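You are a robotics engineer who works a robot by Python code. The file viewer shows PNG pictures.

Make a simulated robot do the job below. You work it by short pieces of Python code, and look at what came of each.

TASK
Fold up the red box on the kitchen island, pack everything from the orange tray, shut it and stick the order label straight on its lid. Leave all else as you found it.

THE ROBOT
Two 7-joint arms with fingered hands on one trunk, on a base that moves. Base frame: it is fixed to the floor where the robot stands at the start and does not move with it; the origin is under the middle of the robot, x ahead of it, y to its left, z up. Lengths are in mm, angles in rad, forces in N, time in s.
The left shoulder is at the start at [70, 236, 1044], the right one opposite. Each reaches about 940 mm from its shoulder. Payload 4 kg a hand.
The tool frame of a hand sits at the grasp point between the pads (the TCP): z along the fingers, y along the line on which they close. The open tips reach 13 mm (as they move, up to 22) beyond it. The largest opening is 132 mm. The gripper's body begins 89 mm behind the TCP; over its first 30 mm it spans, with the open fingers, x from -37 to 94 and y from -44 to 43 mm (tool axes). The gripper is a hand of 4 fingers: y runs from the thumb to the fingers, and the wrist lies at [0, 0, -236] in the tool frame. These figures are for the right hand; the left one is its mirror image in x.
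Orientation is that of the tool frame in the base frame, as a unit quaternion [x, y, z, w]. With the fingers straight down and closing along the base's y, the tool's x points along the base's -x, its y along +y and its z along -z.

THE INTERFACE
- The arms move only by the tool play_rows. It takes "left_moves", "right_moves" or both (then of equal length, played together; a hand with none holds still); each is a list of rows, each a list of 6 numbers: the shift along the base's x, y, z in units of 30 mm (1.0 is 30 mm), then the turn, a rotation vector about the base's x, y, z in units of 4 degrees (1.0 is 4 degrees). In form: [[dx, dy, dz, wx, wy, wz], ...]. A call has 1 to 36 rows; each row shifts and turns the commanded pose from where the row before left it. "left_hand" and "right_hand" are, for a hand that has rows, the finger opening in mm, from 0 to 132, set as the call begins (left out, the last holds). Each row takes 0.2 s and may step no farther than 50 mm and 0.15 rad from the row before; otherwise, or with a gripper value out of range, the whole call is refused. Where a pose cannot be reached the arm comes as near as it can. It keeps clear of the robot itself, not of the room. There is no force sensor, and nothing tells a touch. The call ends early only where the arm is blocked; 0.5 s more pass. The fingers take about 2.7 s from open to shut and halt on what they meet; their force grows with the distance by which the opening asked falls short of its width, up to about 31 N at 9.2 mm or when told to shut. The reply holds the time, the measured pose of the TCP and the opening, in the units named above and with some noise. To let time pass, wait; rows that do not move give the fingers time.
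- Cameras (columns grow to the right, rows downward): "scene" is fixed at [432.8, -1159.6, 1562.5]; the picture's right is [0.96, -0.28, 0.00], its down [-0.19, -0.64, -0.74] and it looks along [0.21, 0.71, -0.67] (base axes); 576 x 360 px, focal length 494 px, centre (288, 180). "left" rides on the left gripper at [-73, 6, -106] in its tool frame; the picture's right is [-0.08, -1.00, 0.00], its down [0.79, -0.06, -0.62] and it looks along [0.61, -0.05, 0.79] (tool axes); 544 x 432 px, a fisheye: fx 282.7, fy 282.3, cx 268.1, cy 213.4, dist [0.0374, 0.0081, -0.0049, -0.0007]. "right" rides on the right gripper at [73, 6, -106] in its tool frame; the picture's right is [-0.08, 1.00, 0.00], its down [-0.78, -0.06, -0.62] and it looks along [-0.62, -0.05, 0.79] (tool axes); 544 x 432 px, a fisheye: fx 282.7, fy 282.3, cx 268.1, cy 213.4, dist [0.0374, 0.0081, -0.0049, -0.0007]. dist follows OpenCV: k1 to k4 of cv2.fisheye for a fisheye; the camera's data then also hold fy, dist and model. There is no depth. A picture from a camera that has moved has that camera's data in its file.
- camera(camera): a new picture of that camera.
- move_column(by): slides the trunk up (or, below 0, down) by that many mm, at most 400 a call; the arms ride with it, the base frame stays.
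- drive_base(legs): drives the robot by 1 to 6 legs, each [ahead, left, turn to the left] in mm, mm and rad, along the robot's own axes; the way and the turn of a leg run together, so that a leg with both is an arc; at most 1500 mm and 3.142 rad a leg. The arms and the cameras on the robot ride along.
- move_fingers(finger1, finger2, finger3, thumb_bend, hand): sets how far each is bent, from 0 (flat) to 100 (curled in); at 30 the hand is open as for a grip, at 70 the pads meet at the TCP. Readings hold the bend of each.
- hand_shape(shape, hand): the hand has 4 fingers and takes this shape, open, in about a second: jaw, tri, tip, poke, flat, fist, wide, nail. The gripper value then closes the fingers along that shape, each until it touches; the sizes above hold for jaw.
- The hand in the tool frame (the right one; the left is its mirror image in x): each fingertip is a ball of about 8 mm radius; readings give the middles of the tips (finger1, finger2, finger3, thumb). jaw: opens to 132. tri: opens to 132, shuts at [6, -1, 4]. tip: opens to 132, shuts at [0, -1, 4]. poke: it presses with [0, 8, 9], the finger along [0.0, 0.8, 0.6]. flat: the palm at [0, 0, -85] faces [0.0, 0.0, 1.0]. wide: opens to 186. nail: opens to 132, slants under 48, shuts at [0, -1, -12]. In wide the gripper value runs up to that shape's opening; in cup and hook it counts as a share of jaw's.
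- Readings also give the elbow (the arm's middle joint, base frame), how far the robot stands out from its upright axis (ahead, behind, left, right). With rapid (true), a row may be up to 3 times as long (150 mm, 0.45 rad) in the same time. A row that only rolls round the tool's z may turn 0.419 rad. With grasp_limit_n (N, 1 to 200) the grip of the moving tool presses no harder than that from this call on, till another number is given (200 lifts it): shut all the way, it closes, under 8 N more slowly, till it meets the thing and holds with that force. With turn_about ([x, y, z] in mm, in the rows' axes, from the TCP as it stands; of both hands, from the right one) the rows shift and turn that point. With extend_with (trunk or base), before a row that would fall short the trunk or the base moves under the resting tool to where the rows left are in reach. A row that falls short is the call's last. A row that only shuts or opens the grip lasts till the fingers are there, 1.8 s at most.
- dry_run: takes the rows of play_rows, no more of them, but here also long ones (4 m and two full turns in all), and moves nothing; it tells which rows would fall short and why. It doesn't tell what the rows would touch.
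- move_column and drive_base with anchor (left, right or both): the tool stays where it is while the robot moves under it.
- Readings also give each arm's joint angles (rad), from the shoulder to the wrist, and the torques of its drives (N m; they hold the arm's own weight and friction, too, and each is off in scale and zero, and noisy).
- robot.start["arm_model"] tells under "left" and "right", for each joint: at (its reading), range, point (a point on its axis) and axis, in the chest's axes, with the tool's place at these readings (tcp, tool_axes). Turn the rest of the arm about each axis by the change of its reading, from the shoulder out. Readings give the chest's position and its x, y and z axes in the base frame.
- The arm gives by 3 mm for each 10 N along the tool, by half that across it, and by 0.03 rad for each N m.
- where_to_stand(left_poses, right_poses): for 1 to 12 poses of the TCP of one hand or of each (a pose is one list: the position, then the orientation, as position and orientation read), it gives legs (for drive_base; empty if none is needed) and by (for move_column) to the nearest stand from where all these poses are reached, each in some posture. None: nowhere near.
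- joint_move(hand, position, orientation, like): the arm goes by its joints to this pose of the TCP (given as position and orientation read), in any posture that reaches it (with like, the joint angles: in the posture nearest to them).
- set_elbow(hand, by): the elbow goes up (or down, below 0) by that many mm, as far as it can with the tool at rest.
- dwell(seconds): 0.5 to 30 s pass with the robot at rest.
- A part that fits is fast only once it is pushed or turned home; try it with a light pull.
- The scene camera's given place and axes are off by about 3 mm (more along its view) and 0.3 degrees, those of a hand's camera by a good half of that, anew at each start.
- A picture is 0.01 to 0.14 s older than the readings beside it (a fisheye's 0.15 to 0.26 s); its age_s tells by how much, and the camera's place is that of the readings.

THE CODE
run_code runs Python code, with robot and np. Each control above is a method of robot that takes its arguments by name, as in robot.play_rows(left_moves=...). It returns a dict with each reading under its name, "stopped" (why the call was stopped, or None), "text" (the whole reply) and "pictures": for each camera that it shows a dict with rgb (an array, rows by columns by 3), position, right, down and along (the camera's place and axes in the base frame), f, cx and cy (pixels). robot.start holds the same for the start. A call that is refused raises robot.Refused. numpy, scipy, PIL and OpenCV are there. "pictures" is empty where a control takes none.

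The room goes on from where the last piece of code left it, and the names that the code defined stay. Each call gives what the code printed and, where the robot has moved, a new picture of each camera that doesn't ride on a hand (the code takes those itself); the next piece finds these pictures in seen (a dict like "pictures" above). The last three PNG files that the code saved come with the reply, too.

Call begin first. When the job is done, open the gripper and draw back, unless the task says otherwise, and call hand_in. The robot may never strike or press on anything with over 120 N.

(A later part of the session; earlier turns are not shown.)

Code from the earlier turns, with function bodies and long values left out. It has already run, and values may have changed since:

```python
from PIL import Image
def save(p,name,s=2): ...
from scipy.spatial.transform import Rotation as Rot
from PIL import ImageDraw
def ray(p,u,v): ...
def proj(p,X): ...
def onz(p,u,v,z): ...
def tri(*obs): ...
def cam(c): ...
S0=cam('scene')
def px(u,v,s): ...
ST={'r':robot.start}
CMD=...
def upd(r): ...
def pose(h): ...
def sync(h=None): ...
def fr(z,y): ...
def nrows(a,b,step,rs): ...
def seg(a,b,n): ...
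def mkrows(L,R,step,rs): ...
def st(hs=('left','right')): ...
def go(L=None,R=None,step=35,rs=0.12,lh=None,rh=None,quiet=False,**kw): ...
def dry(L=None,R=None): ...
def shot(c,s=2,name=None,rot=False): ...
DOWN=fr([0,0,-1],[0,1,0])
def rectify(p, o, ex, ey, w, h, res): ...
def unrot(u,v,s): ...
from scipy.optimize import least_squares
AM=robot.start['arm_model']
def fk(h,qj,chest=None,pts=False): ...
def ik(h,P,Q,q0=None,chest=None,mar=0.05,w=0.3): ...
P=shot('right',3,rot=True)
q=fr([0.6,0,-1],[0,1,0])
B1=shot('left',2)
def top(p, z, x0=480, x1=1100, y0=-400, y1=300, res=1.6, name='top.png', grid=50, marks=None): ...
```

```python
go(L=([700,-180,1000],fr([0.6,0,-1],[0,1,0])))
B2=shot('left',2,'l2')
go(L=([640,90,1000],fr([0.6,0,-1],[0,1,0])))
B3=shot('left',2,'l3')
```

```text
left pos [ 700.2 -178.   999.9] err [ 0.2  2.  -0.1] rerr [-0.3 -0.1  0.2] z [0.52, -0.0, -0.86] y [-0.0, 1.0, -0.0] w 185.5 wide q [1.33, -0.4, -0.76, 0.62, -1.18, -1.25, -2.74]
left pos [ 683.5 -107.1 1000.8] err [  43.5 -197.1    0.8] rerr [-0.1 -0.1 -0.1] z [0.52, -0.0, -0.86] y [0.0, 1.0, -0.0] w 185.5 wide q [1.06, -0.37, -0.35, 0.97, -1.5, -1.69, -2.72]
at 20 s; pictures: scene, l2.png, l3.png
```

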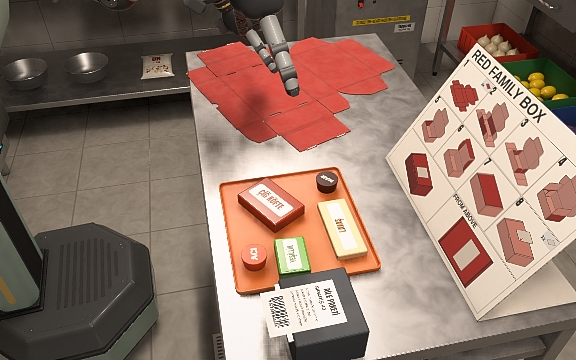

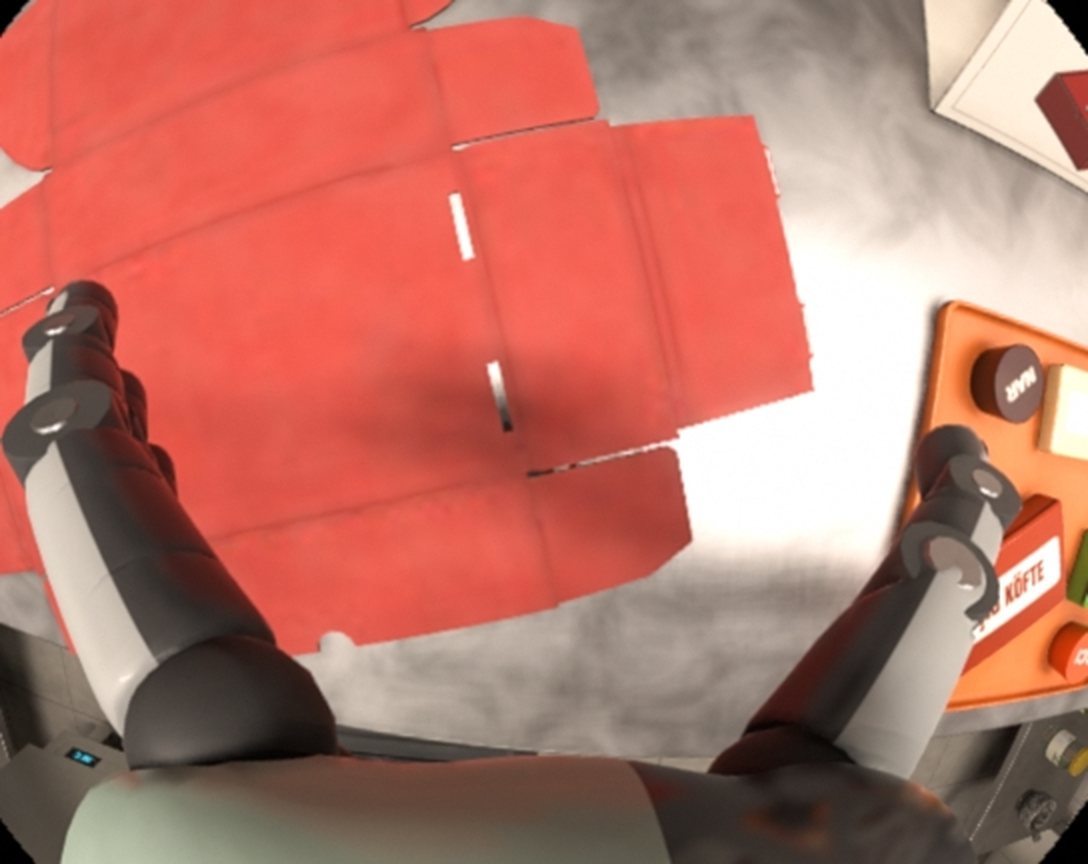

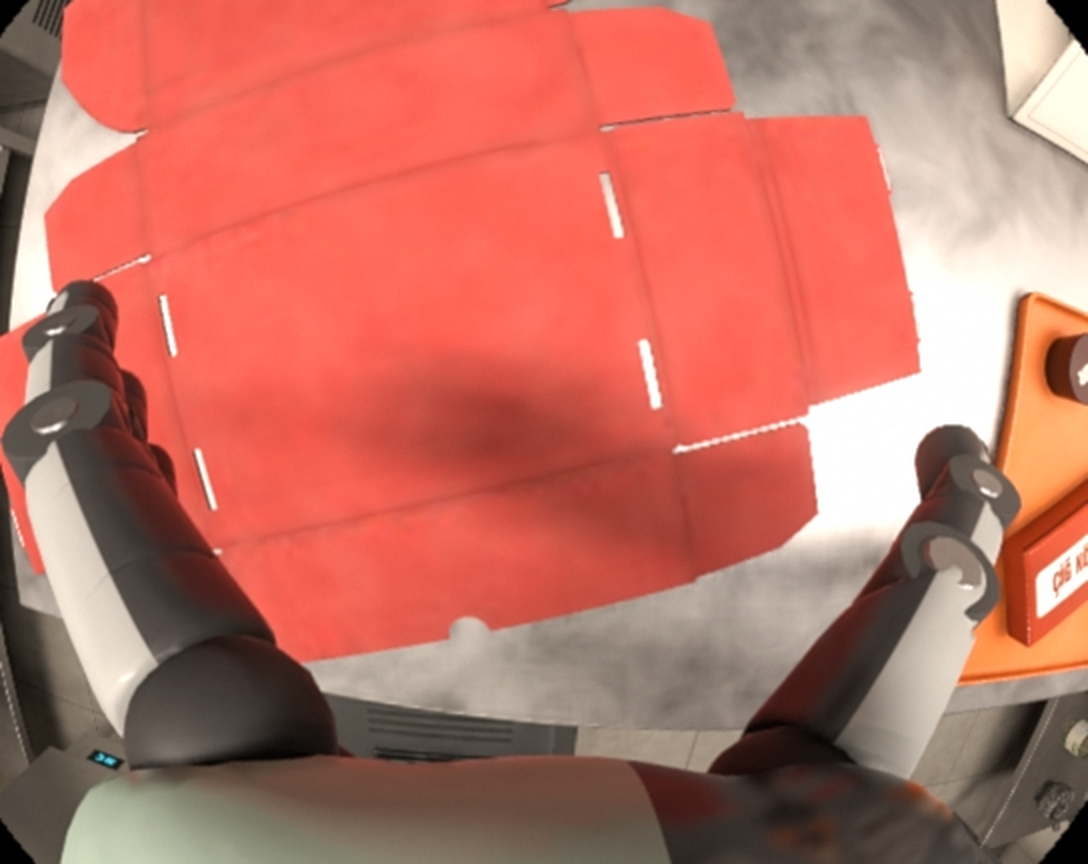

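```python
print(ST['r']['text'])
sync()
for h in('left','right'):
    print(fk(h,np.zeros(7),chest=([0,0,0],np.eye(3)),pts=True)); print(fk(h,np.zeros(7),chest=([0,0,0],np.eye(3)))[1].as_matrix())
    print(fk(h,[0,0,0,1.57,0,0,0],chest=([0,0,0],np.eye(3)),pts=True))
for a,b,c,d in [((670,318),(455,194),(604,173),None),((694,464),(508,431),(657,408),None),((837,270),(753,116),(866,117),(1052,394)),((862,436),(813,389),(920,372),(902,455)),((793,527),(692,540),(818,513),(778,429)),((741,208),(578,29),(712,22),None)]:
    obs=[(B1,*px(*a,2)),(B2,*px(*b,2)),(B3,*px(*c,2))]
    print(tri(*obs), tri(*obs,(S0,*px(*d,3))) if d else '')
```

```text
time_s: 20.2
left_position: [683.5, -107.1, 1000.8]
left_orientation: [0.001, 0.964, -0.001, 0.268]
left_grip_width: 185.5
left_shape: wide
left_bend: [2.0, 2.0, 2.0, 0.0]
left_fingertips: [[-22.9, 101.9, -12.9], [0.1, 102.3, -12.9], [23.3, 101.8, -12.8], [-0.3, -102.2, -15.7]]
left_joint angles: [1.059, -0.367, -0.354, 0.969, -1.501, -1.691, -2.721]
left_joint torques: [21.22, -5.08, 0.9, 7.16, -0.08, -0.67, 0.05]
left_elbow: [364.3, 101.5, 1109.8]
left hand out of reach, approached as far as the arm can: row 3 (row 3: the arm would meet the robot's body; short by 32.0 mm and 0.0 rad)
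right_position: [596.5, -520.2, 1202.8]
right_orientation: [0.0, 0.995, -0.002, 0.099]
right_grip_width: 186.0
right_shape: wide
right_bend: [1.0, 1.0, 1.0, 0.0]
right_fingertips: [[22.6, 102.7, -13.3], [-0.3, 102.7, -13.1], [-23.0, 102.1, -13.2], [-0.1, -101.6, -17.3]]
right_joint angles: [-0.513, 2.517, 0.257, 1.192, -1.162, 0.862, 0.29]
right_joint torques: [16.93, 9.21, 6.33, -5.88, 0.23, 0.01, 0.06]
right_elbow: [236.9, -433.5, 1478.1]
left joints allow a turn about the tool's z of: [0.175, 0.0]
trunk travel left (down, up): [-723.0, 217.0]
robot x, y, heading: [-0.1, 1.8, -0.001]
stands out: [709.0, 288.0, 307.0, 635.0]
chest position: [5.3, -2.4, 1242.4]
chest axes: [[1.0, 0.0001, -0.0039], [-0.0001, 1.0, 0.0022], [0.0039, -0.0022, 1.0]]
[[  67.1  163.9    0.2]
 [  67.1  237.2    0.1]
 [  67.4  237.  -104.1]
 [  99.5  236.6 -347.2]
 [  68.9  236.2 -627.6]
 [  69.2  236.1 -706.1]
 [  69.3  235.9 -761.1]
 [  69.9  235.7 -942.5]]
[[ 0.  1.  0.]
 [ 1. -0. -0.]
 [-0.  0. -1.]]
[[  67.1  163.9    0.2]
 [  67.1  237.2    0.1]
 [  67.4  237.  -104.1]
 [  99.5  236.6 -347.2]
 [ 379.8  236.6 -378. ]
 [ 458.3  236.6 -377.9]
 [ 513.3  236.6 -377.7]
 [ 694.7  236.6 -377.3]]
[[  67.1 -160.6    0.7]
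 [  67.1 -233.9    0.8]
 [  67.4 -234.1 -103.4]
 [  99.5 -234.5 -346.5]
 [  68.9 -235.  -626.7]
 [  69.2 -235.1 -705.2]
 [  69.4 -235.2 -760.2]
 [  69.9 -235.5 -941.5]]
[[ 0.  1.  0.]
 [ 1. -0. -0.]
 [-0.  0. -1.]]
[[  67.1 -160.6    0.7]
 [  67.1 -233.9    0.8]
 [  67.4 -234.1 -103.4]
 [  99.5 -234.5 -346.5]
 [ 379.7 -234.6 -377.3]
 [ 458.2 -234.6 -377.1]
 [ 513.2 -234.5 -377. ]
 [ 694.5 -234.5 -376.6]]
(array([ 783.4, -139.4,  861.6]), [0.5, 0.2, 0.7]) 
(array([ 670.4, -172.6,  857. ]), [0.9, 0.8, 1.0]) 
(array([ 840.5, -283.5,  866.8]), [1.0, 1.1, 0.2]) (array([ 844. , -287.6,  860.1]), [2.6, 0.8, 0.3, 1.7])
(array([ 702.7, -327.2,  862.2]), [1.3, 1.0, 0.9]) (array([ 703.9, -328.5,  861. ]), [2.3, 0.4, 1.8, 3.9])
(array([ 620. , -270.1,  860. ]), [0.8, 0.7, 0.8]) (array([ 621.8, -269.7,  861.4]), [2.2, 0.7, 1.7, 4.3])
(array([ 877.9, -192.5,  865.2]), [0.3, 0.4, 0.4])
at 20 s; pictures: none, as the robot has not moved
```

```python
rng=np.random.default_rng(0)
def ikbest(h,P,Q,chest=None,n=12,seeds=None):
    rg=np.array(AM[h]['range']); mid=rg.mean(1); half=(rg[:,1]-rg[:,0])/2
    out=[]
    for i in range(n):
        q0=mid+half*rng.uniform(-0.8,0.8,7) if seeds is None or i>=len(seeds) else np.clip(seeds[i],rg[:,0]+.02,rg[:,1]-.02)
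        def f(x):
            p,q=fk(h,x,chest); return np.r_[p-P,200*(q*Q.inv()).as_rotvec(),2*((x-mid)/half)**3]
        s=least_squares(f,q0,bounds=(rg[:,0],rg[:,1]),max_nfev=60)
        if np.linalg.norm(s.fun[:6])<1.5:
            m=np.min(np.minimum(s.x-rg[:,0],rg[:,1]-s.x))
            if not any(np.linalg.norm(s.x-o[1])<0.3 for o in out): out.append((m,s.x))
    out.sort(key=lambda t:-t[0]); return out
import time
t=time.time()
for zc in (1100,1250,1400):
  ch=([120,0,zc],np.eye(3))
  for P in ([600,50,880],[750,50,880]):
    o=ikbest('left',np.array(P,float),DOWN,ch,n=6)
    for m,x in o[:3]: print(zc,P,round(m,2),np.round(x,2).tolist(),'elbow',fk('left',x,ch,pts=True)[3])
print(time.time()-t)
```

```text
1100 [750, 50, 880] 0.29 [2.06, 0.0, -2.27, 1.15, -1.12, 0.72, -2.0] elbow [ 502.8  214.1 1246.6]
1250 [600, 50, 880] 0.38 [1.82, 0.24, -2.09, 1.78, -1.08, 0.15, -1.63] elbow [ 524.3  293.3 1319.8]
1250 [750, 50, 880] 0.35 [1.73, 0.02, -2.17, 1.05, -1.12, 0.42, -2.06] elbow [ 533.5  219.7 1287.6]
1250 [750, 50, 880] 0.02 [0.72, -0.15, -0.44, 1.22, 0.47, -1.98, 1.56] elbow [ 435.1  173.2 1013.3]
1400 [600, 50, 880] 0.19 [0.24, -0.01, -0.61, 1.58, 0.55, -1.82, 1.64] elbow [ 294.2  215.8 1068.8]
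1400 [750, 50, 880] 0.2 [0.62, -0.2, -0.27, 0.94, 0.11, -1.59, 1.8] elbow [ 408.5  160.3 1141.7]
1400 [750, 50, 880] 0.0 [1.22, -0.32, 1.47, 0.03, 1.24, 0.0, 0.3] elbow [ 507.2  158.2 1286.3]
4.680253505706787
at 20 s; pictures: none, as the robot has not moved
```

```python
def _rod(a,t):
    K=np.array([[0,-a[2],a[1]],[a[2],0,-a[0]],[-a[1],a[0],0]]);return np.eye(3)+np.sin(t)*K+(1-np.cos(t))*K@K
KM={h:dict(ax=[np.array(a)/np.linalg.norm(a) for a in AM[h]['axis']],pt=[np.array(a) for a in AM[h]['point']],at=np.array(AM[h]['at']),tcp=np.array(AM[h]['tcp']),T=Rot.from_matrix(np.array(AM[h]['tool_axes']).T).as_matrix(),rg=np.array(AM[h]['range'])) for h in AM}
def fkj(h,x):
    m=KM[h];Rm=np.eye(3);t=np.zeros(3);Pp=[];Ax=[]
    for i in range(7):
        p=m['pt'][i];Pp.append(Rm@p+t);Ax.append(Rm@m['ax'][i])
        Ri=_rod(m['ax'][i],x[i]-m['at'][i]);t=t+Rm@(p-Ri@p);Rm=Rm@Ri
    P=Rm@m['tcp']+t;Pp=np.array(Pp);Ax=np.array(Ax)
    J=np.r_[np.cross(Ax,P-Pp).T,200*Ax.T]
    return P,Rm@m['T'],J,Pp
def chestnow(): return (np.array(ST['r']['chest position']),Rot.from_matrix(np.array(ST['r']['chest axes']).T).as_matrix())
def ikf(h,P,Q,q0,chest=None,it=60,null=0.15):
    c,Cx=chest or chestnow(); P=Cx.T@(np.array(P,float)-c);Q=Cx.T@Q.as_matrix()
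    rg=KM[h]['rg'];x=np.array(q0,float)
    for k in range(it):
        p,Rm,J,Pp=fkj(h,x); e=np.r_[P-p,200*Rot.from_matrix(Q@Rm.T).as_rotvec()]
        n=np.linalg.norm(e); 
        if n>80:e*=80/n
        Ji=J.T@np.linalg.inv(J@J.T+100*np.eye(6))
        g=np.exp(-(x-rg[:,0])/0.25)-np.exp(-(rg[:,1]-x)/0.25)
        nv=np.linalg.svd(J)[2][-1]
        x=np.clip(x+Ji@e+(null if k<it-6 else 0)*nv*np.clip(nv@g*3,-1,1),rg[:,0],rg[:,1])
    p,Rm,J,Pp=fkj(h,x); e=np.linalg.norm(np.r_[P-p,200*Rot.from_matrix(Q@Rm.T).as_rotvec()])
    return x,e,np.min(np.minimum(x-rg[:,0],rg[:,1]-x)),c+Cx@Pp[3]
def ikall(h,P,Q,chest=None,n=14):
    rg=KM[h]['rg'];out=[]
    for i in range(n):
        x,e,m,el=ikf(h,P,Q,rg.mean(1)+(rg[:,1]-rg[:,0])/2*rng.uniform(-.8,.8,7),chest)
        if e<2 and not any(np.linalg.norm(x-o[1])<0.4 for o in out): out.append((m,x,el))
    return sorted(out,key=lambda t:-t[0])
t=time.time()
for zc in (1150,1250,1350,1450):
  ch=(np.array([120,0,zc]),np.eye(3))
  for P in ([550,50,880],[700,50,880],[700,200,880]):
    for m,x,el in ikall('left',P,DOWN,ch)[:3]: print(zc,P,round(m,2),np.round(x,2).tolist(),'elbow',el)
print(time.time()-t)
```

```text
1150 [550, 50, 880] 0.43 [2.12, 0.27, -2.07, 2.04, -1.03, 0.33, -1.42] elbow [ 486.5  303.1 1316.5]
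1150 [700, 50, 880] 0.37 [2.01, 0.12, -2.17, 1.43, -1.09, 0.5, -1.85] elbow [ 509.4  254.8 1282.3]
1150 [700, 200, 880] 0.31 [2.04, 0.47, -2.21, 1.57, -1.15, 0.42, -2.08] elbow [ 482.   371.5 1279.2]
1250 [550, 50, 880] 0.42 [1.85, 0.25, -2.1, 1.96, -1.05, 0.09, -1.48] elbow [ 521.3  296.5 1330.7]
1250 [700, 50, 880] 0.38 [1.77, 0.13, -2.13, 1.35, -1.09, 0.31, -1.9] elbow [ 531.1  254.7 1305.1]
1250 [700, 200, 880] 0.35 [1.8, 0.48, -2.15, 1.51, -1.11, 0.23, -2.12] elbow [ 503.   374.  1306.2]
1350 [550, 50, 880] 0.4 [1.56, 0.24, -2.09, 1.79, -1.06, -0.11, -1.62] elbow [ 530.8  294.3 1333. ]
1350 [700, 50, 880] 0.39 [1.52, 0.1, -2.08, 1.16, -1.08, 0.15, -2.03] elbow [ 534.5  244.1 1319.7]
1350 [700, 50, 880] 0.18 [0.47, -0.14, -0.38, 1.33, 0.2, -1.82, 1.78] elbow [ 368.9  176.  1058.7]
1350 [700, 200, 880] 0.41 [1.55, 0.45, -2.08, 1.34, -1.06, 0.09, -2.22] elbow [ 511.4  363.7 1328.1]
1350 [700, 200, 880] 0.13 [0.41, 0.03, -0.21, 1.46, 0.37, -1.88, 1.4] elbow [ 353.9  241.2 1043.8]
1450 [550, 50, 880] 0.42 [1.26, 0.24, -2.01, 1.54, -1.05, -0.28, -1.85] elbow [ 511.6  291.9 1334.4]
1450 [550, 50, 880] 0.32 [0.03, -0.04, -0.42, 1.64, -0.19, -1.69, 2.18] elbow [ 228.8  209.9 1104.8]
1450 [550, 50, 880] 0.31 [0.06, -0.0, -0.54, 1.64, 0.23, -1.69, 1.89] elbow [ 234.4  219.7 1104.9]
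1450 [700, 50, 880] 0.41 [1.27, 0.01, -2.01, 0.83, -1.04, 0.06, -2.24] elbow [ 515.   212.2 1333.8]
1450 [700, 50, 880] 0.31 [1.17, 0.03, -1.75, 0.76, -1.16, -0.14, -2.41] elbow [ 506.2  217.8 1310.5]
1450 [700, 50, 880] 0.26 [0.46, -0.14, -0.29, 1.06, -0.23, -1.54, 2.12] elbow [ 368.   178.9 1157.6]
1450 [700, 200, 880] 0.39 [0.38, -0.01, -0.01, 1.21, -0.35, -1.59, 1.94] elbow [ 345.9  232.3 1139.5]
1450 [700, 200, 880] 0.37 [0.37, -0.03, -0.1, 1.23, 0.16, -1.6, 1.51] elbow [ 342.1  223.  1137.9]
1450 [700, 200, 880] 0.35 [0.4, -0.06, -0.15, 1.18, 0.59, -1.58, 1.14] elbow [ 351.6  212.5 1143.5]
6.278348445892334
at 20 s; pictures: none, as the robot has not moved
```

```python
def go(L=None,R=None,step=35,rs=0.12,lh=None,rh=None,quiet=False,**kw):
    if isinstance(L,tuple):L=[L]
    if isinstance(R,tuple):R=[R]
    rows,cur=mkrows(L,R,step,rs); n=len(next(iter(rows.values())))
    ok=True
    for i in range(0,n,36):
        a={k+'_moves':v[i:i+36] for k,v in rows.items()}
        if lh is not None:a['left_hand']=lh
        if rh is not None:a['right_hand']=rh
        r=upd(robot.play_rows(**a,**kw))
        bad=[l for l in r['text'].split('\n') if any(w in l for w in('out of reach','short','blocked','backed'))]
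        if r.get('stopped') or bad: ok=False;print('!!',bad);break
    if ok:
        for k in cur: CMD[k]=cur[k]
    else:
        for k in cur: sync(k)
    if not quiet or not ok: st(list(cur))
    return ok
qR=fr([0,0,-1],[-1,0,0]); qL=fr([0,-0.75,-0.66],[-1,0,0])
for h,P,Q in(('right',[600,-230,1020],qR),('left',[600,-110,1040],qL),('left',[600,60,1100],qL)):
    for m,x,el in ikall(h,P,Q)[:3]: print(h,P,round(m,2),np.round(x,2).tolist(),'elbow',el)
```

```text
right [600, -230, 1020] 0.26 [2.14, 0.48, -2.26, 1.5, -1.2, 0.52, -0.62] elbow [ 353.3 -374.7 1396.1]
left [600, -110, 1040] 0.73 [1.63, 0.4, -1.64, 1.46, -0.73, 0.42, -0.31] elbow [ 403.7  342.6 1260. ]
left [600, 60, 1100] 0.68 [1.83, 0.76, -1.76, 1.58, -0.79, 0.69, -0.41] elbow [ 338.3  451.1 1307.6]
left [600, 60, 1100] 0.08 [-0.98, 2.49, 0.8, 1.64, -0.19, 0.78, -0.09] elbow [ 325.   428.5 1385.4]
at 20 s; pictures: none, as the robot has not moved
```

```python
upd(robot.move_column(by=100)); sync()
NOM={'left':np.array([1.7,0.4,-1.9,1.4,-1.0,0.2,-0.8]),'right':np.array([1.7,0.4,-1.9,1.4,-1.0,0.2,-0.8])}
def jm(h,P,Q,like=None):
    if like is None:
        best=None
        for j7 in(-2,0,2):
            s=NOM[h].copy();s[6]=j7
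            x,e,m,el=ikf(h,P,Q,s)
            if e<3 and (best is None or m>best[0]):best=(m,x)
        like=best[1]; print('like',np.round(like,2).tolist(),'margin',round(best[0],2))
    r=upd(robot.joint_move(hand=h,position=[float(v) for v in P],orientation=[float(v) for v in Q.as_quat()],like=[float(v) for v in like]))
    CMD[h]=[np.array(P,float),Q]; st([h]); return r
jm('left',[600,-20,1120],qL)
jm('right',[600,-260,1090],qR)
_=shot('left',2)
```

```text
like [1.66, 0.61, -1.74, 1.56, -0.67, 0.5, -0.38] margin 0.79
left pos [ 600.4  -19.2 1120. ] err [0.4 0.8 0. ] rerr [-0.1  0.1  0.1] z [-0.0, -0.75, -0.66] y [-1.0, -0.0, 0.0] w 185.5 wide q [1.65, 0.61, -1.72, 1.56, -0.7, 0.5, -0.39]
like [2.07, 0.55, -2.24, 1.5, -1.21, 0.44, -0.68] margin 0.26
right pos [ 598.8 -259.2 1090.5] err [-1.2  0.8  0.5] rerr [ 0.1  0.4 -0.2] z [-0.01, 0.0, -1.0] y [-1.0, 0.0, 0.01] w 186.0 wide q [2.05, 0.57, -2.19, 1.5, -1.25, 0.42, -0.7]
at 32 s; pictures: scene, left.png
```

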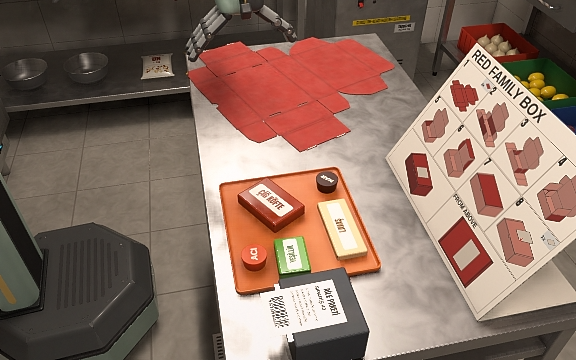

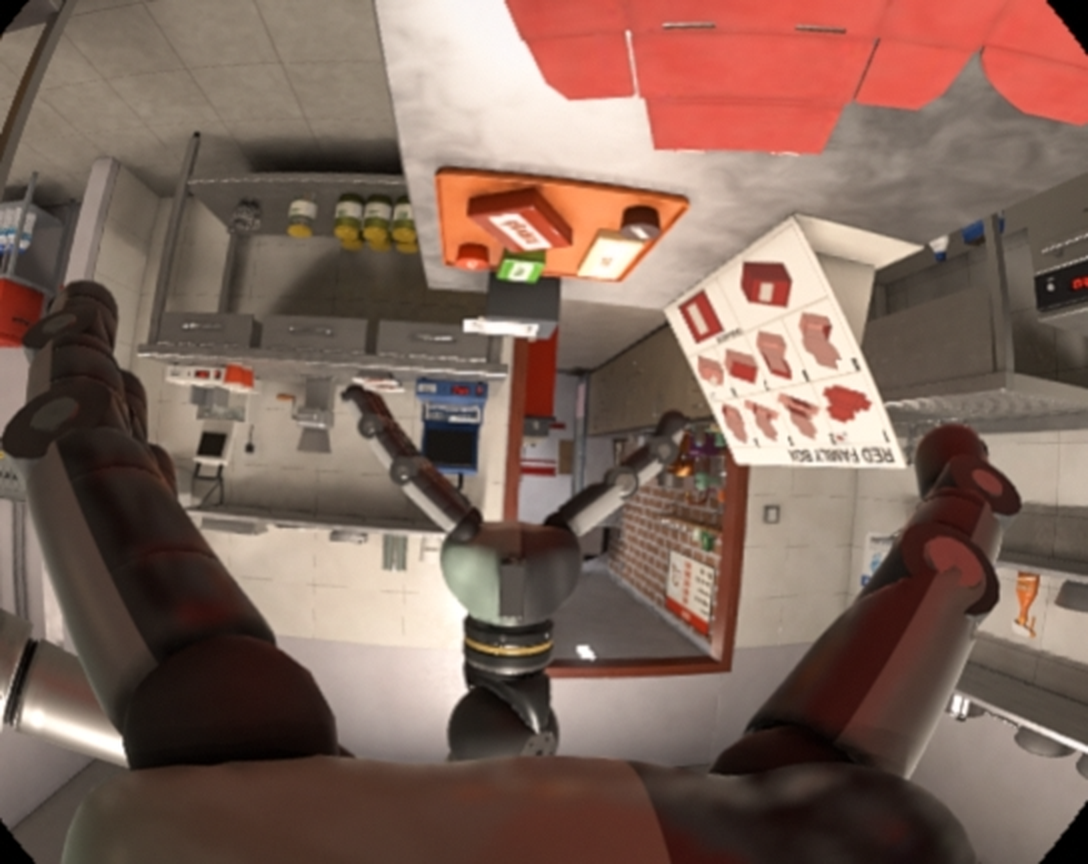

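```python
go(L=([600,-140,1120],qL))
def handview(p,h='right',res=2.2,xo=-0):
    P,Q=pose(h);M=Q.as_matrix()
    o=P+M@np.array([xo,-110,-140.])
    a=rectify(p,o,M[:,1],M[:,2],220,180,res)
    a=(255*(a/255.)**0.6).astype(np.uint8)
    im=Image.fromarray(a);d=ImageDraw.Draw(im)
    for y in range(-100,101,20):
        for z in range(-140,41,20):
            u=(y+110)*res;v=(z+140)*res;d.line([u-2,v,u+2,v],fill=(0,255,255));d.line([u,v-2,u,v+2],fill=(0,255,255))
        d.text(((y+110)*res-8,2),str(y),fill=(255,255,0))
    for z in range(-120,41,20): d.text((2,(z+140)*res-5),str(z),fill=(255,255,0))
    for t in ST['r'][h+'_fingertips']:
        u=(t[1]+110)*res;v=(t[2]+140)*res;d.ellipse([u-8*res,v-8*res,u+8*res,v+8*res],outline=(0,255,0))
    return im
def mont(ims,nc,name):
    w,h=ims[0].size;M=Image.new('RGB',(w*nc,h*((len(ims)+nc-1)//nc)))
    for i,im in enumerate(ims):M.paste(im,((i%nc)*w,(i//nc)*h))
    M.save(name)
def grip(h,w,n=1,**kw):
    r=upd(robot.play_rows(**{h+'_moves':[[0.]*6]*n,h+'_hand':w},**kw)); return r
ims=[]
for sh,w in [('jaw',132),('jaw',50),('jaw',0),('nail',45),('nail',20),('nail',0),('poke',None),('flat',None),('fist',None)]:
    if ST['r']['right_shape']!=sh: upd(robot.hand_shape(shape=sh,hand='right'))
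    if w is not None: grip('right',w,8)
    upd(robot.dwell(seconds=0.5))
    print(sh,w,ST['r']['right_bend'],ST['r']['right_fingertips'],ST['r']['right_grip_width'])
    ims.append(handview(cam('left')))
mont(ims,3,'hands.png')
```

```text
left pos [ 601.6 -138.8 1120.4] err [1.6 1.2 0.4] rerr [-0.1  0.1  0.1] z [-0.0, -0.75, -0.66] y [-1.0, -0.0, 0.0] w 185.5 wide q [1.61, 0.34, -1.67, 1.42, -0.69, 0.39, -0.3]
jaw 132 [30.0, 30.0, 30.0, 28.0] [[23.3, 73.5, 5.8], [0.0, 73.7, 5.2], [-22.9, 73.9, 4.7], [0.0, -75.2, 3.6]] 130.6
jaw 50 [55.0, 55.0, 55.0, 55.0] [[23.3, 32.7, 5.5], [-0.2, 33.7, 5.9], [-23.0, 33.4, 5.1], [-0.3, -35.1, 3.7]] 49.9
jaw 0 [75.0, 68.0, 75.0, 70.0] [[22.3, -3.0, 1.7], [0.0, 9.7, 7.1], [-23.1, -2.5, 2.0], [-0.1, -1.2, 2.1]] 0.2
nail 45 [1.0, 60.0, 1.0, 42.0] [[23.0, 102.7, -11.7], [0.7, 30.6, -10.8], [-22.7, 103.0, -12.3], [0.1, -31.5, -11.8]] 43.3
nail 20 [2.0, 70.0, 2.0, 53.0] [[23.3, 100.9, -9.7], [-0.6, 17.4, -10.6], [-22.5, 101.0, -10.4], [0.2, -19.5, -11.9]] 19.8
nail 0 [27.0, 77.0, 27.0, 89.0] [[23.0, 78.8, 3.8], [0.0, 3.2, -12.0], [-23.8, 77.7, 4.2], [0.2, -8.3, -12.9]] 0.2
poke None [81.0, 81.0, 81.0, 34.0] [[23.4, 11.2, -32.8], [-0.4, 10.8, -32.5], [-22.9, 10.3, -32.7], [0.1, -0.4, 3.9]] 0.2
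flat None [64.0, 51.0, 64.0, 19.0] [[22.6, 9.7, 14.4], [-0.2, 31.9, 16.4], [-22.3, 10.1, 13.8], [-0.2, 20.9, 1.9]] 0.2
fist None [100.0, 74.0, 100.0, 38.0] [[23.4, -40.0, -97.9], [-0.1, -3.6, 6.1], [-23.0, -40.8, -102.2], [0.9, -12.8, -0.5]] 0.2
at 63 s; pictures: scene, hands.png
```

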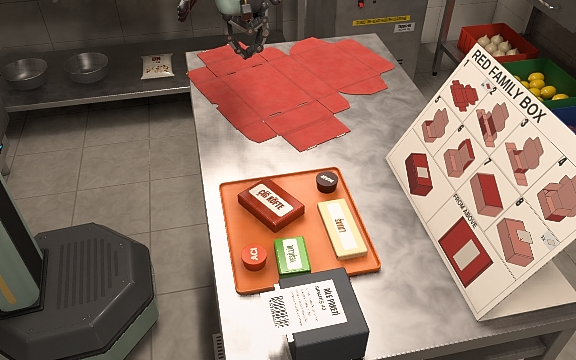

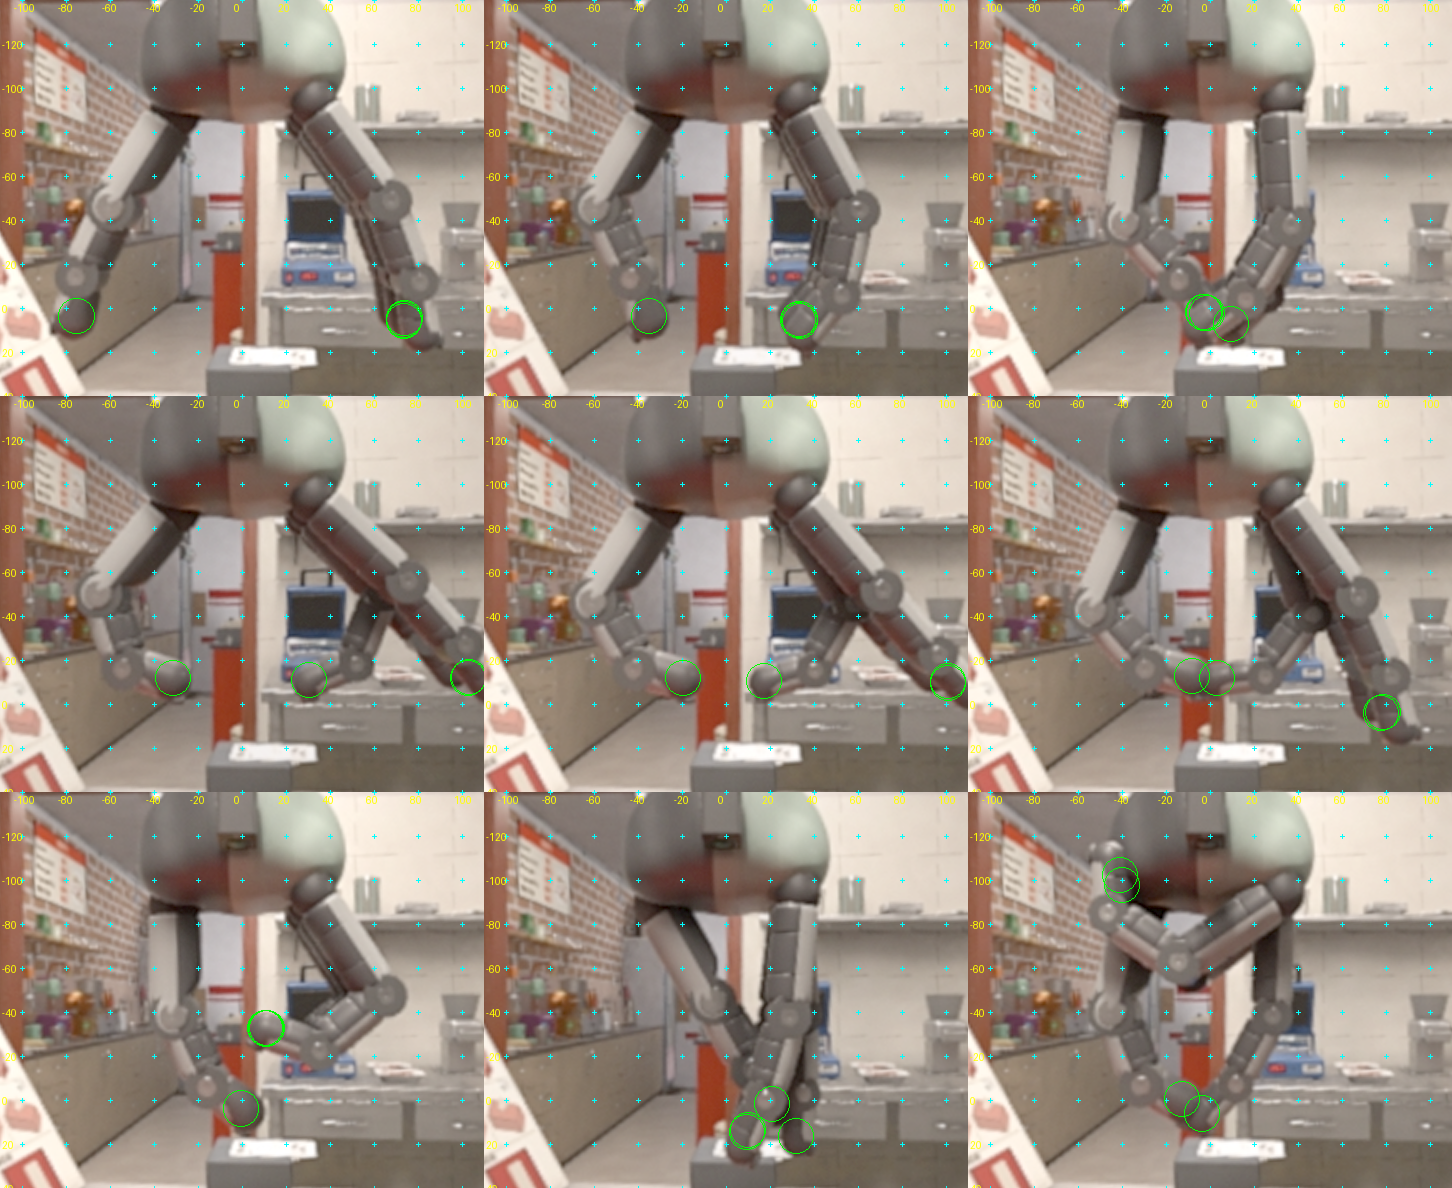

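```python
upd(robot.hand_shape(shape='jaw',hand='right'))
class BF:
    def __init__(s,x,y,deg,z=860.): s.set(x,y,deg,z)
    def set(s,x,y,deg,z=None):
        if z is not None:s.z=z
        s.o=np.array([x,y,s.z]);s.deg=deg;a=np.radians(deg)
        s.v=np.array([np.cos(a),np.sin(a),0]);s.u=np.array([np.sin(a),-np.cos(a),0]);s.w=np.array([0,0,1.])
        s.M=np.stack([s.u,s.v,s.w],1)
    def P(s,u,v,w=0): return s.o+s.M@np.array([u,v,w],float)
    def D(s,u,v,w=0): return s.M@np.array([u,v,w],float)
    def inv(s,X): return (np.array(X)-s.o)@s.M
    def Q(s,z,y): return fr(s.D(*z),s.D(*y))
BX=BF(693,-46,16.8)
def btop(p,w=0,u0=-300,u1=300,v0=-180,v1=400,res=2,name='btop.png',grid=20,marks=None,B=None):
    B=B or BX
    a=rectify(p,B.P(u0,v1,w),B.u,-B.v,u1-u0,v1-v0,res)
    im=Image.fromarray(a);d=ImageDraw.Draw(im)
    if grid:
        for v in range(int(np.ceil(v0/grid))*grid,int(v1)+1,grid):
            Y=(v1-v)*res; d.text((2,Y-5),str(v),fill=(0,255,255))
            for u in range(int(np.ceil(u0/grid))*grid,int(u1)+1,grid):
                X=(u-u0)*res; d.line([X-1,Y,X+1,Y],fill=(0,255,255));d.line([X,Y-1,X,Y+1],fill=(0,255,255))
        for u in range(int(np.ceil(u0/grid))*grid,int(u1)+1,grid):
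            d.text(((u-u0)*res-8,2),str(u),fill=(0,255,255))
    if marks is not None:
        for pl in marks: d.line([((m[0]-u0)*res,(v1-m[1])*res) for m in pl],fill=(255,255,0))
    if name: im.save(name)
    return im
_=btop(B1,res=2.2,name='b1.png')
_=btop(B3,u0=-160,u1=300,v0=-170,v1=170,res=3.2,name='b3.png')
```

```text
at 64 s; pictures: scene, b1.png, b3.png
```

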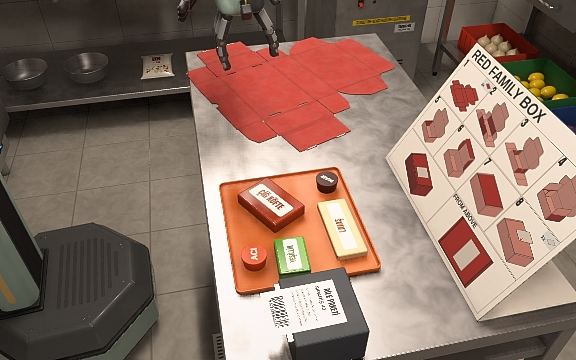

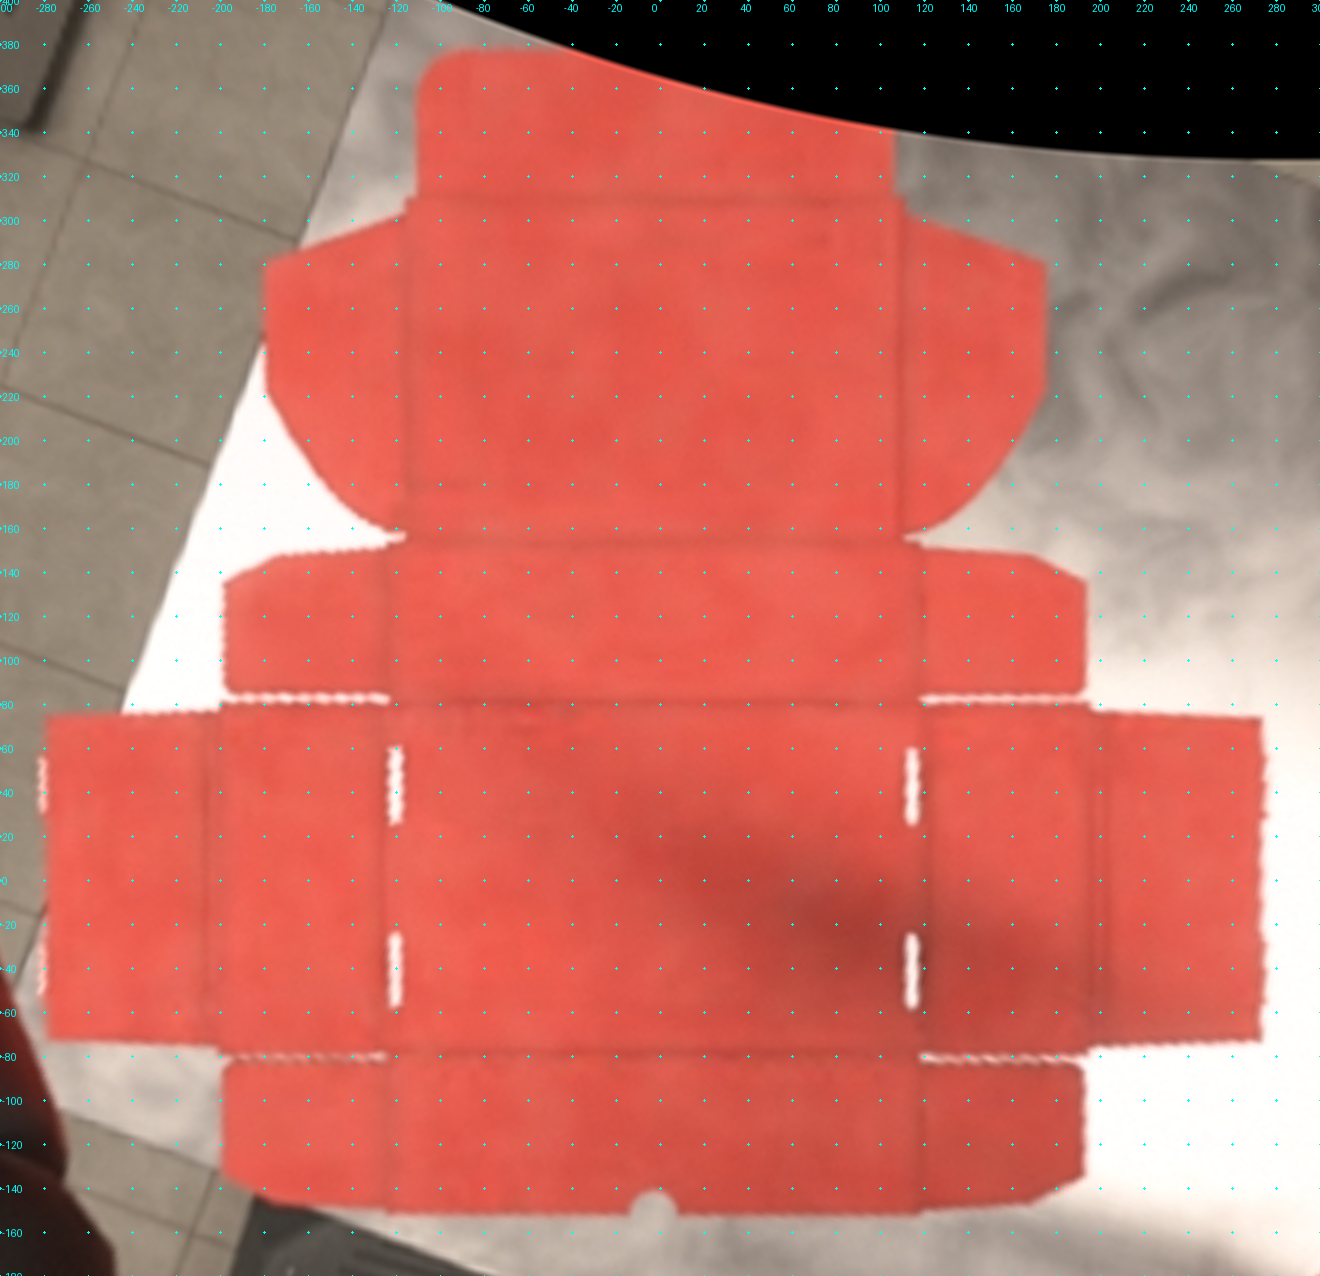

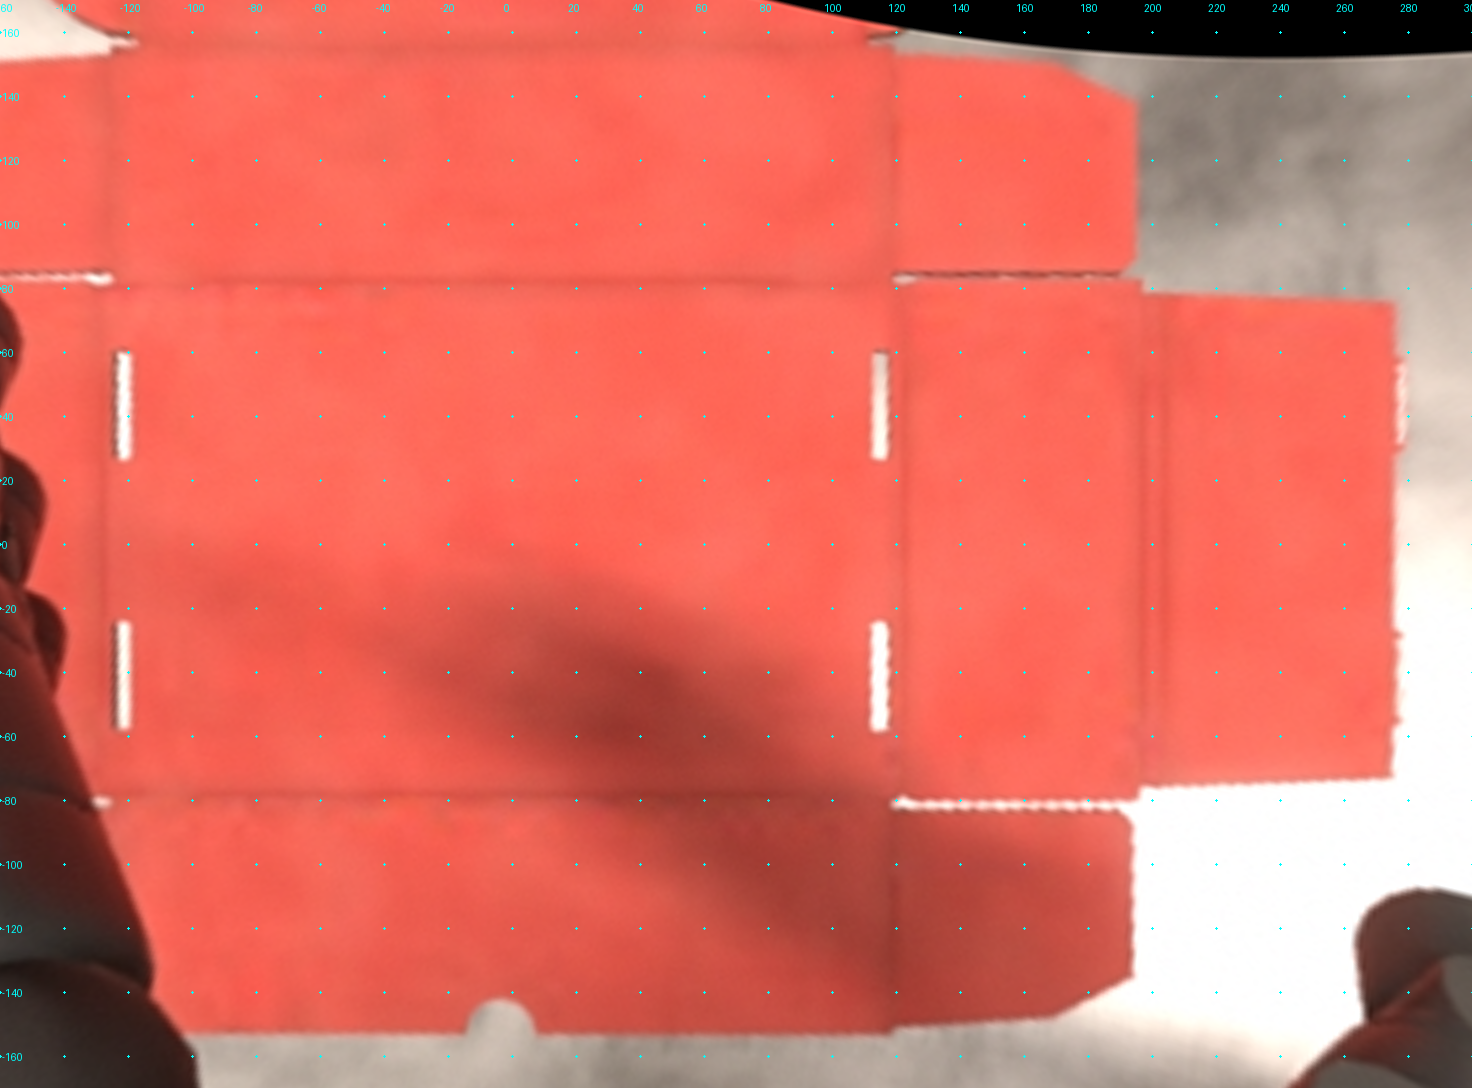

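```python
BX.set(*BX.P(-3,1)[:2],16.8,862)
def tips(h):
    P,Q=pose(h); return P+Q.apply(np.array(ST['r'][h+'_fingertips']))
go(R=([560,-330,1080],qR),quiet=True)
upd(robot.hand_shape(shape='jaw',hand='left'))
QH=BX.Q((0,0,-1),(-1,0,0))
go(L=[([640,0,1080],fr([0,-0.2,-1],[-1,0.6,0])),(BX.P(-55,15,120),QH)],lh=80)
go(L=(BX.P(-55,15,30),QH))
for w in range(24,5,-2):
    go(L=(BX.P(-55,15,w),QH),quiet=True)
    r=ST['r'];print(w,pose('left')[0]-CMD['left'][0],tips('left')[:,2],np.array(r['left_fingertips'])[:,1],r['left_joint torques'])
    if (pose('left')[0]-CMD['left'][0])[2]>3.5: break
```

```text
left pos [691.3  11.6 982.7] err [-0.3 -2.5  0.7] rerr [-0.4  0.2 -0. ] z [-0.0, -0.01, -1.0] y [-0.29, 0.96, -0.01] w 79.5 jaw q [1.6, -0.32, -2.52, 0.39, -1.09, 0.88, -1.92]
!! ['left hand out of reach, approached as far as the arm can: row 1 (row 1: joint 3 at its end (1 is at the shoulder); short by 31.0 mm and 0.0 rad)']
left pos [689.5  12.8 983.3] err [0. 0. 0.] rerr [0. 0. 0.] z [-0.0, -0.01, -1.0] y [-0.29, 0.96, -0.01] w 79.5 jaw q [1.6, -0.31, -2.48, 0.41, -1.12, 0.84, -1.94]
!! ['left hand out of reach, approached as far as the arm can: row 2 (row 2: joint 3 at its end (1 is at the shoulder); short by 31.0 mm and 0.0 rad)']
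left pos [687.1  14.6 949.1] err [0. 0. 0.] rerr [0. 0. 0.] z [-0.0, -0.01, -1.0] y [-0.29, 0.96, -0.01] w 79.5 jaw q [1.58, -0.29, -2.53, 0.49, -0.98, 0.82, -1.82]
24 [0. 0. 0.] [944.3 944.2 943.9 946.1] [ 48.4  48.   47.3 -48.9] [23.8, 0.95, 0.75, -6.64, -0.05, -0.26, 0.15]
!! ['left hand out of reach, approached as far as the arm can: row 1 (row 1: joint 3 at its end (1 is at the shoulder); short by 22.0 mm and 0.0 rad)']
left pos [688.6  15.6 937.9] err [0. 0. 0.] rerr [0. 0. 0.] z [-0.0, -0.01, -1.0] y [-0.29, 0.96, -0.01] w 79.5 jaw q [1.56, -0.29, -2.55, 0.46, -0.96, 0.83, -1.81]
22 [0. 0. 0.] [933.  933.  932.8 934.9] [ 48.4  48.   47.3 -48.9] [24.29, 1.17, 1.15, -6.0, -0.22, -0.37, 0.09]
!! ['left hand out of reach, approached as far as the arm can: row 1 (row 1: joint 3 at its end (1 is at the shoulder); short by 19.0 mm and 0.0 rad)']
left pos [686.1  13.4 928.7] err [0. 0. 0.] rerr [0. 0. 0.] z [-0.0, -0.01, -1.0] y [-0.29, 0.96, -0.01] w 79.5 jaw q [1.51, -0.32, -2.55, 0.38, -1.0, 0.83, -1.86]
20 [0. 0. 0.] [923.8 923.8 923.6 925.7] [ 48.4  48.   47.3 -48.9] [24.24, 0.24, 0.4, -6.1, -0.12, -0.47, 0.15]
!! ['left hand out of reach, approached as far as the arm can: row 1 (row 1: joint 3 at its end (1 is at the shoulder); short by 20.0 mm and 0.0 rad)']
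left pos [685.4  14.  925.4] err [0. 0. 0.] rerr [0. 0. 0.] z [-0.0, -0.01, -1.0] y [-0.29, 0.96, -0.01] w 79.5 jaw q [1.5, -0.32, -2.56, 0.38, -0.99, 0.83, -1.85]
18 [0. 0. 0.] [920.6 920.5 920.2 922.4] [ 48.4  48.   47.3 -48.9] [24.67, 1.02, 0.69, -6.4, -0.1, -0.45, 0.14]
!! ['left hand out of reach, approached as far as the arm can: row 1 (row 1: joint 3 at its end (1 is at the shoulder); short by 13.0 mm and 0.0 rad)']
left pos [684.7  13.9 912.9] err [0. 0. 0.] rerr [0. 0. 0.] z [0.0, -0.01, -1.0] y [-0.3, 0.95, -0.01] w 79.5 jaw q [1.47, -0.32, -2.54, 0.35, -1.0, 0.81, -1.87]
16 [0. 0. 0.] [908.  907.9 907.5 910. ] [ 48.4  48.   47.3 -48.9] [24.37, -0.47, 0.34, -6.07, -0.07, -0.42, 0.15]
!! ['left hand out of reach, approached as far as the arm can: row 1 (row 1: joint 3 at its end (1 is at the shoulder); short by 17.0 mm and 0.0 rad)']
left pos [684.1  14.8 911.7] err [0. 0. 0.] rerr [0. 0. 0.] z [0.01, -0.01, -1.0] y [-0.3, 0.95, -0.01] w 79.5 jaw q [1.47, -0.32, -2.55, 0.35, -1.0, 0.81, -1.86]
14 [0. 0. 0.] [906.9 906.7 906.2 908.8] [ 48.4  48.   47.3 -48.9] [24.14, -0.29, 0.17, -6.69, -0.04, -0.35, 0.16]
!! ['left hand out of reach, approached as far as the arm can: row 1 (row 1: joint 3 at its end (1 is at the shoulder); short by 17.0 mm and 0.0 rad)']
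left pos [684.7  14.7 908.9] err [0. 0. 0.] rerr [0. 0. 0.] z [0.01, -0.01, -1.0] y [-0.3, 0.95, -0.01] w 79.5 jaw q [1.46, -0.32, -2.56, 0.34, -0.99, 0.81, -1.86]
12 [0. 0. 0.] [904.1 903.9 903.4 906. ] [ 48.4  48.   47.3 -48.9] [24.28, -0.5, 0.33, -6.59, -0.08, -0.47, 0.13]
!! ['left hand out of reach, approached as far as the arm can: row 1 (row 1: joint 3 at its end (1 is at the shoulder); short by 17.0 mm and 0.0 rad)']
left pos [683.5  14.1 907.8] err [0. 0. 0.] rerr [0. 0. 0.] z [0.0, -0.01, -1.0] y [-0.3, 0.95, -0.01] w 79.5 jaw q [1.46, -0.32, -2.56, 0.34, -0.98, 0.82, -1.85]
10 [0. 0. 0.] [902.6 902.5 902.3 905.2] [ 48.4  48.   47.3 -48.9] [23.98, -0.51, 0.17, -6.79, -0.05, -0.31, 0.16]
!! ['left hand out of reach, approached as far as the arm can: row 1 (row 1: joint 3 at its end (1 is at the shoulder); short by 17.0 mm and 0.017 rad)']
left pos [683.7  14.  904.9] err [0. 0. 0.] rerr [0. 0. 0.] z [0.0, -0.01, -1.0] y [-0.3, 0.95, -0.01] w 79.5 jaw q [1.46, -0.32, -2.56, 0.35, -0.97, 0.82, -1.85]
8 [0. 0. 0.] [899.7 899.6 899.4 902.3] [ 48.4  48.   47.3 -48.9] [23.87, 0.43, 0.33, -6.36, -0.03, -0.43, 0.15]
!! ['left hand out of reach, approached as far as the arm can: row 1 (row 1: joint 3 at its end (1 is at the shoulder); short by 17.0 mm and 0.017 rad)']
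left pos [682.4  13.9 902.8] err [0. 0. 0.] rerr [0. 0. 0.] z [0.0, -0.01, -1.0] y [-0.3, 0.95, -0.01] w 79.5 jaw q [1.46, -0.32, -2.55, 0.35, -0.98, 0.8, -1.85]
6 [0. 0. 0.] [897.6 897.5 897.3 900.2] [ 48.4  48.   47.3 -48.9] [24.34, 0.44, 0.94, -6.48, -0.22, -0.45, 0.07]
at 76 s; pictures: scene
```

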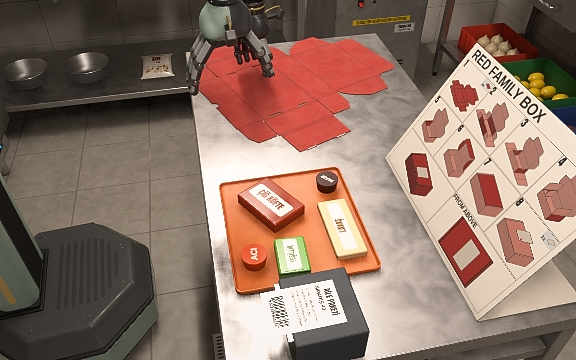

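```python
class Short(Exception): pass
_go=go
def go(*a,**k):
    if not _go(*a,**k): raise Short()
    return True
go(L=([600,20,1000],None))
r=upd(robot.drive_base(legs=[[120,-20,0]])); print(r['robot x, y, heading'],r['stands out'],r['chest position']); sync()
r=upd(robot.move_column(by=-60)); sync(); st(); print(r['chest position'])
def fixelbow(h):
    P,Q=CMD[h]; x,e,m,el=ikf(h,P,Q,ST['r'][h+'_joint angles']); print('best',np.round(x,2).tolist(),round(m,2),el,'now',ST['r'][h+'_elbow']); return x
fixelbow('left');fixelbow('right')
```

```text
left pos [ 598.9   21.4 1002.1] err [-1.1  1.4  2.1] rerr [-0.2 -0.3  0. ] z [0.0, -0.02, -1.0] y [-0.3, 0.95, -0.02] w 79.5 jaw q [1.75, 0.1, -1.98, 1.25, -1.23, 0.29, -1.67]
[121.6, -17.2, 0.004] [694.0, 288.0, 319.0, 548.0] [126.1, -22.9, 1340.3]
left pos [718.    0.1 942.2] err [0. 0. 0.] rerr [0. 0. 0.] z [0.01, -0.02, -1.0] y [-0.3, 0.95, -0.02] w 79.5 jaw q [1.75, 0.1, -1.99, 1.26, -1.23, 0.29, -1.66]
right pos [ 677.8 -349.4 1020.7] err [0. 0. 0.] rerr [0. 0. 0.] z [0.0, -0.0, -1.0] y [-1.0, -0.0, -0.0] w 131.5 jaw q [2.13, 0.78, -2.26, 1.66, -1.25, 0.35, -0.76]
[124.3, -23.3, 1281.3]
best [1.83, 0.05, -2.14, 1.27, -1.09, 0.4, -1.59] 0.37 [ 532.3  207.1 1353.4] now [531.3, 220.3, 1336.7]
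best [2.11, 0.77, -2.25, 1.65, -1.26, 0.35, -0.76] 0.21 [ 430.6 -481.3 1401.3] now [425.9, -482.5, 1407.4]
at 80 s; pictures: scene
```

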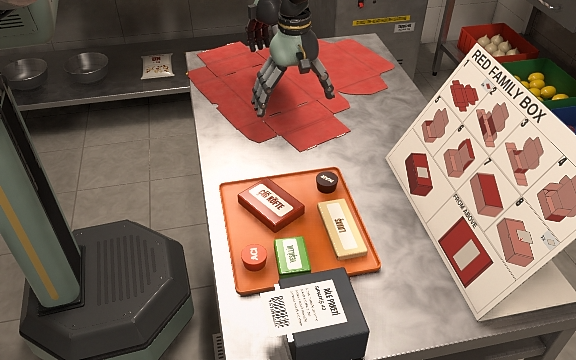

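```python
go(L=(BX.P(-55,0,30),QH))
for w in range(22,3,-2):
    go(L=(BX.P(-55,0,w),QH),quiet=True)
    r=ST['r'];print(w,pose('left')[0]-CMD['left'][0],tips('left')[:,2],np.array(r['left_fingertips'])[:,1],r['left_joint torques'])
    if (pose('left')[0]-CMD['left'][0])[2]>3.5: break
```

```text
left pos [678.7   9.4 890. ] err [ 1.5 -0.4 -2. ] rerr [-0.1  0.1 -0. ] z [-0.0, -0.0, -1.0] y [-0.29, 0.96, -0.0] w 79.5 jaw q [1.68, 0.15, -2.0, 1.4, -1.18, 0.17, -1.58]
22 [ 2.4  1.6 -1.3] [878.1 878.  877.7 879.5] [ 48.4  48.   47.3 -48.9] [22.25, 1.08, 6.96, -1.49, -0.09, -0.34, 0.16]
20 [ 1.2  0.2 -1.1] [876.3 876.2 875.9 877.7] [ 48.4  48.   47.3 -48.9] [21.76, 1.04, 6.78, -1.85, -0.05, -0.42, 0.12]
18 [ 1.3  0.3 -1. ] [874.4 874.3 874.  875.8] [ 48.4  48.   47.3 -48.9] [21.73, 1.99, 6.51, -1.92, -0.07, -0.34, 0.08]
16 [ 0.8 -0.2  0. ] [873.4 873.3 873.  874.8] [ 48.4  48.   47.3 -48.9] [20.67, 1.12, 5.93, -2.21, -0.14, -0.52, 0.02]
14 [ 0.9 -0.2  1.8] [873.4 873.3 872.9 874.4] [ 48.4  48.   47.3 -48.9] [18.45, 1.37, 4.74, -1.18, -0.21, -0.3, 0.18]
12 [ 0.8 -0.2  3.5] [873.2 873.1 872.7 874. ] [ 48.4  48.   47.3 -48.9] [17.3, 0.98, 3.92, -1.89, -0.07, -0.43, 0.08]
10 [ 0.2 -0.1  5.3] [873.3 873.2 872.7 873.5] [ 48.4  48.   47.3 -48.9] [16.6, 1.65, 3.26, -1.77, 0.12, -0.51, 0.03]
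at 85 s; pictures: scene
```

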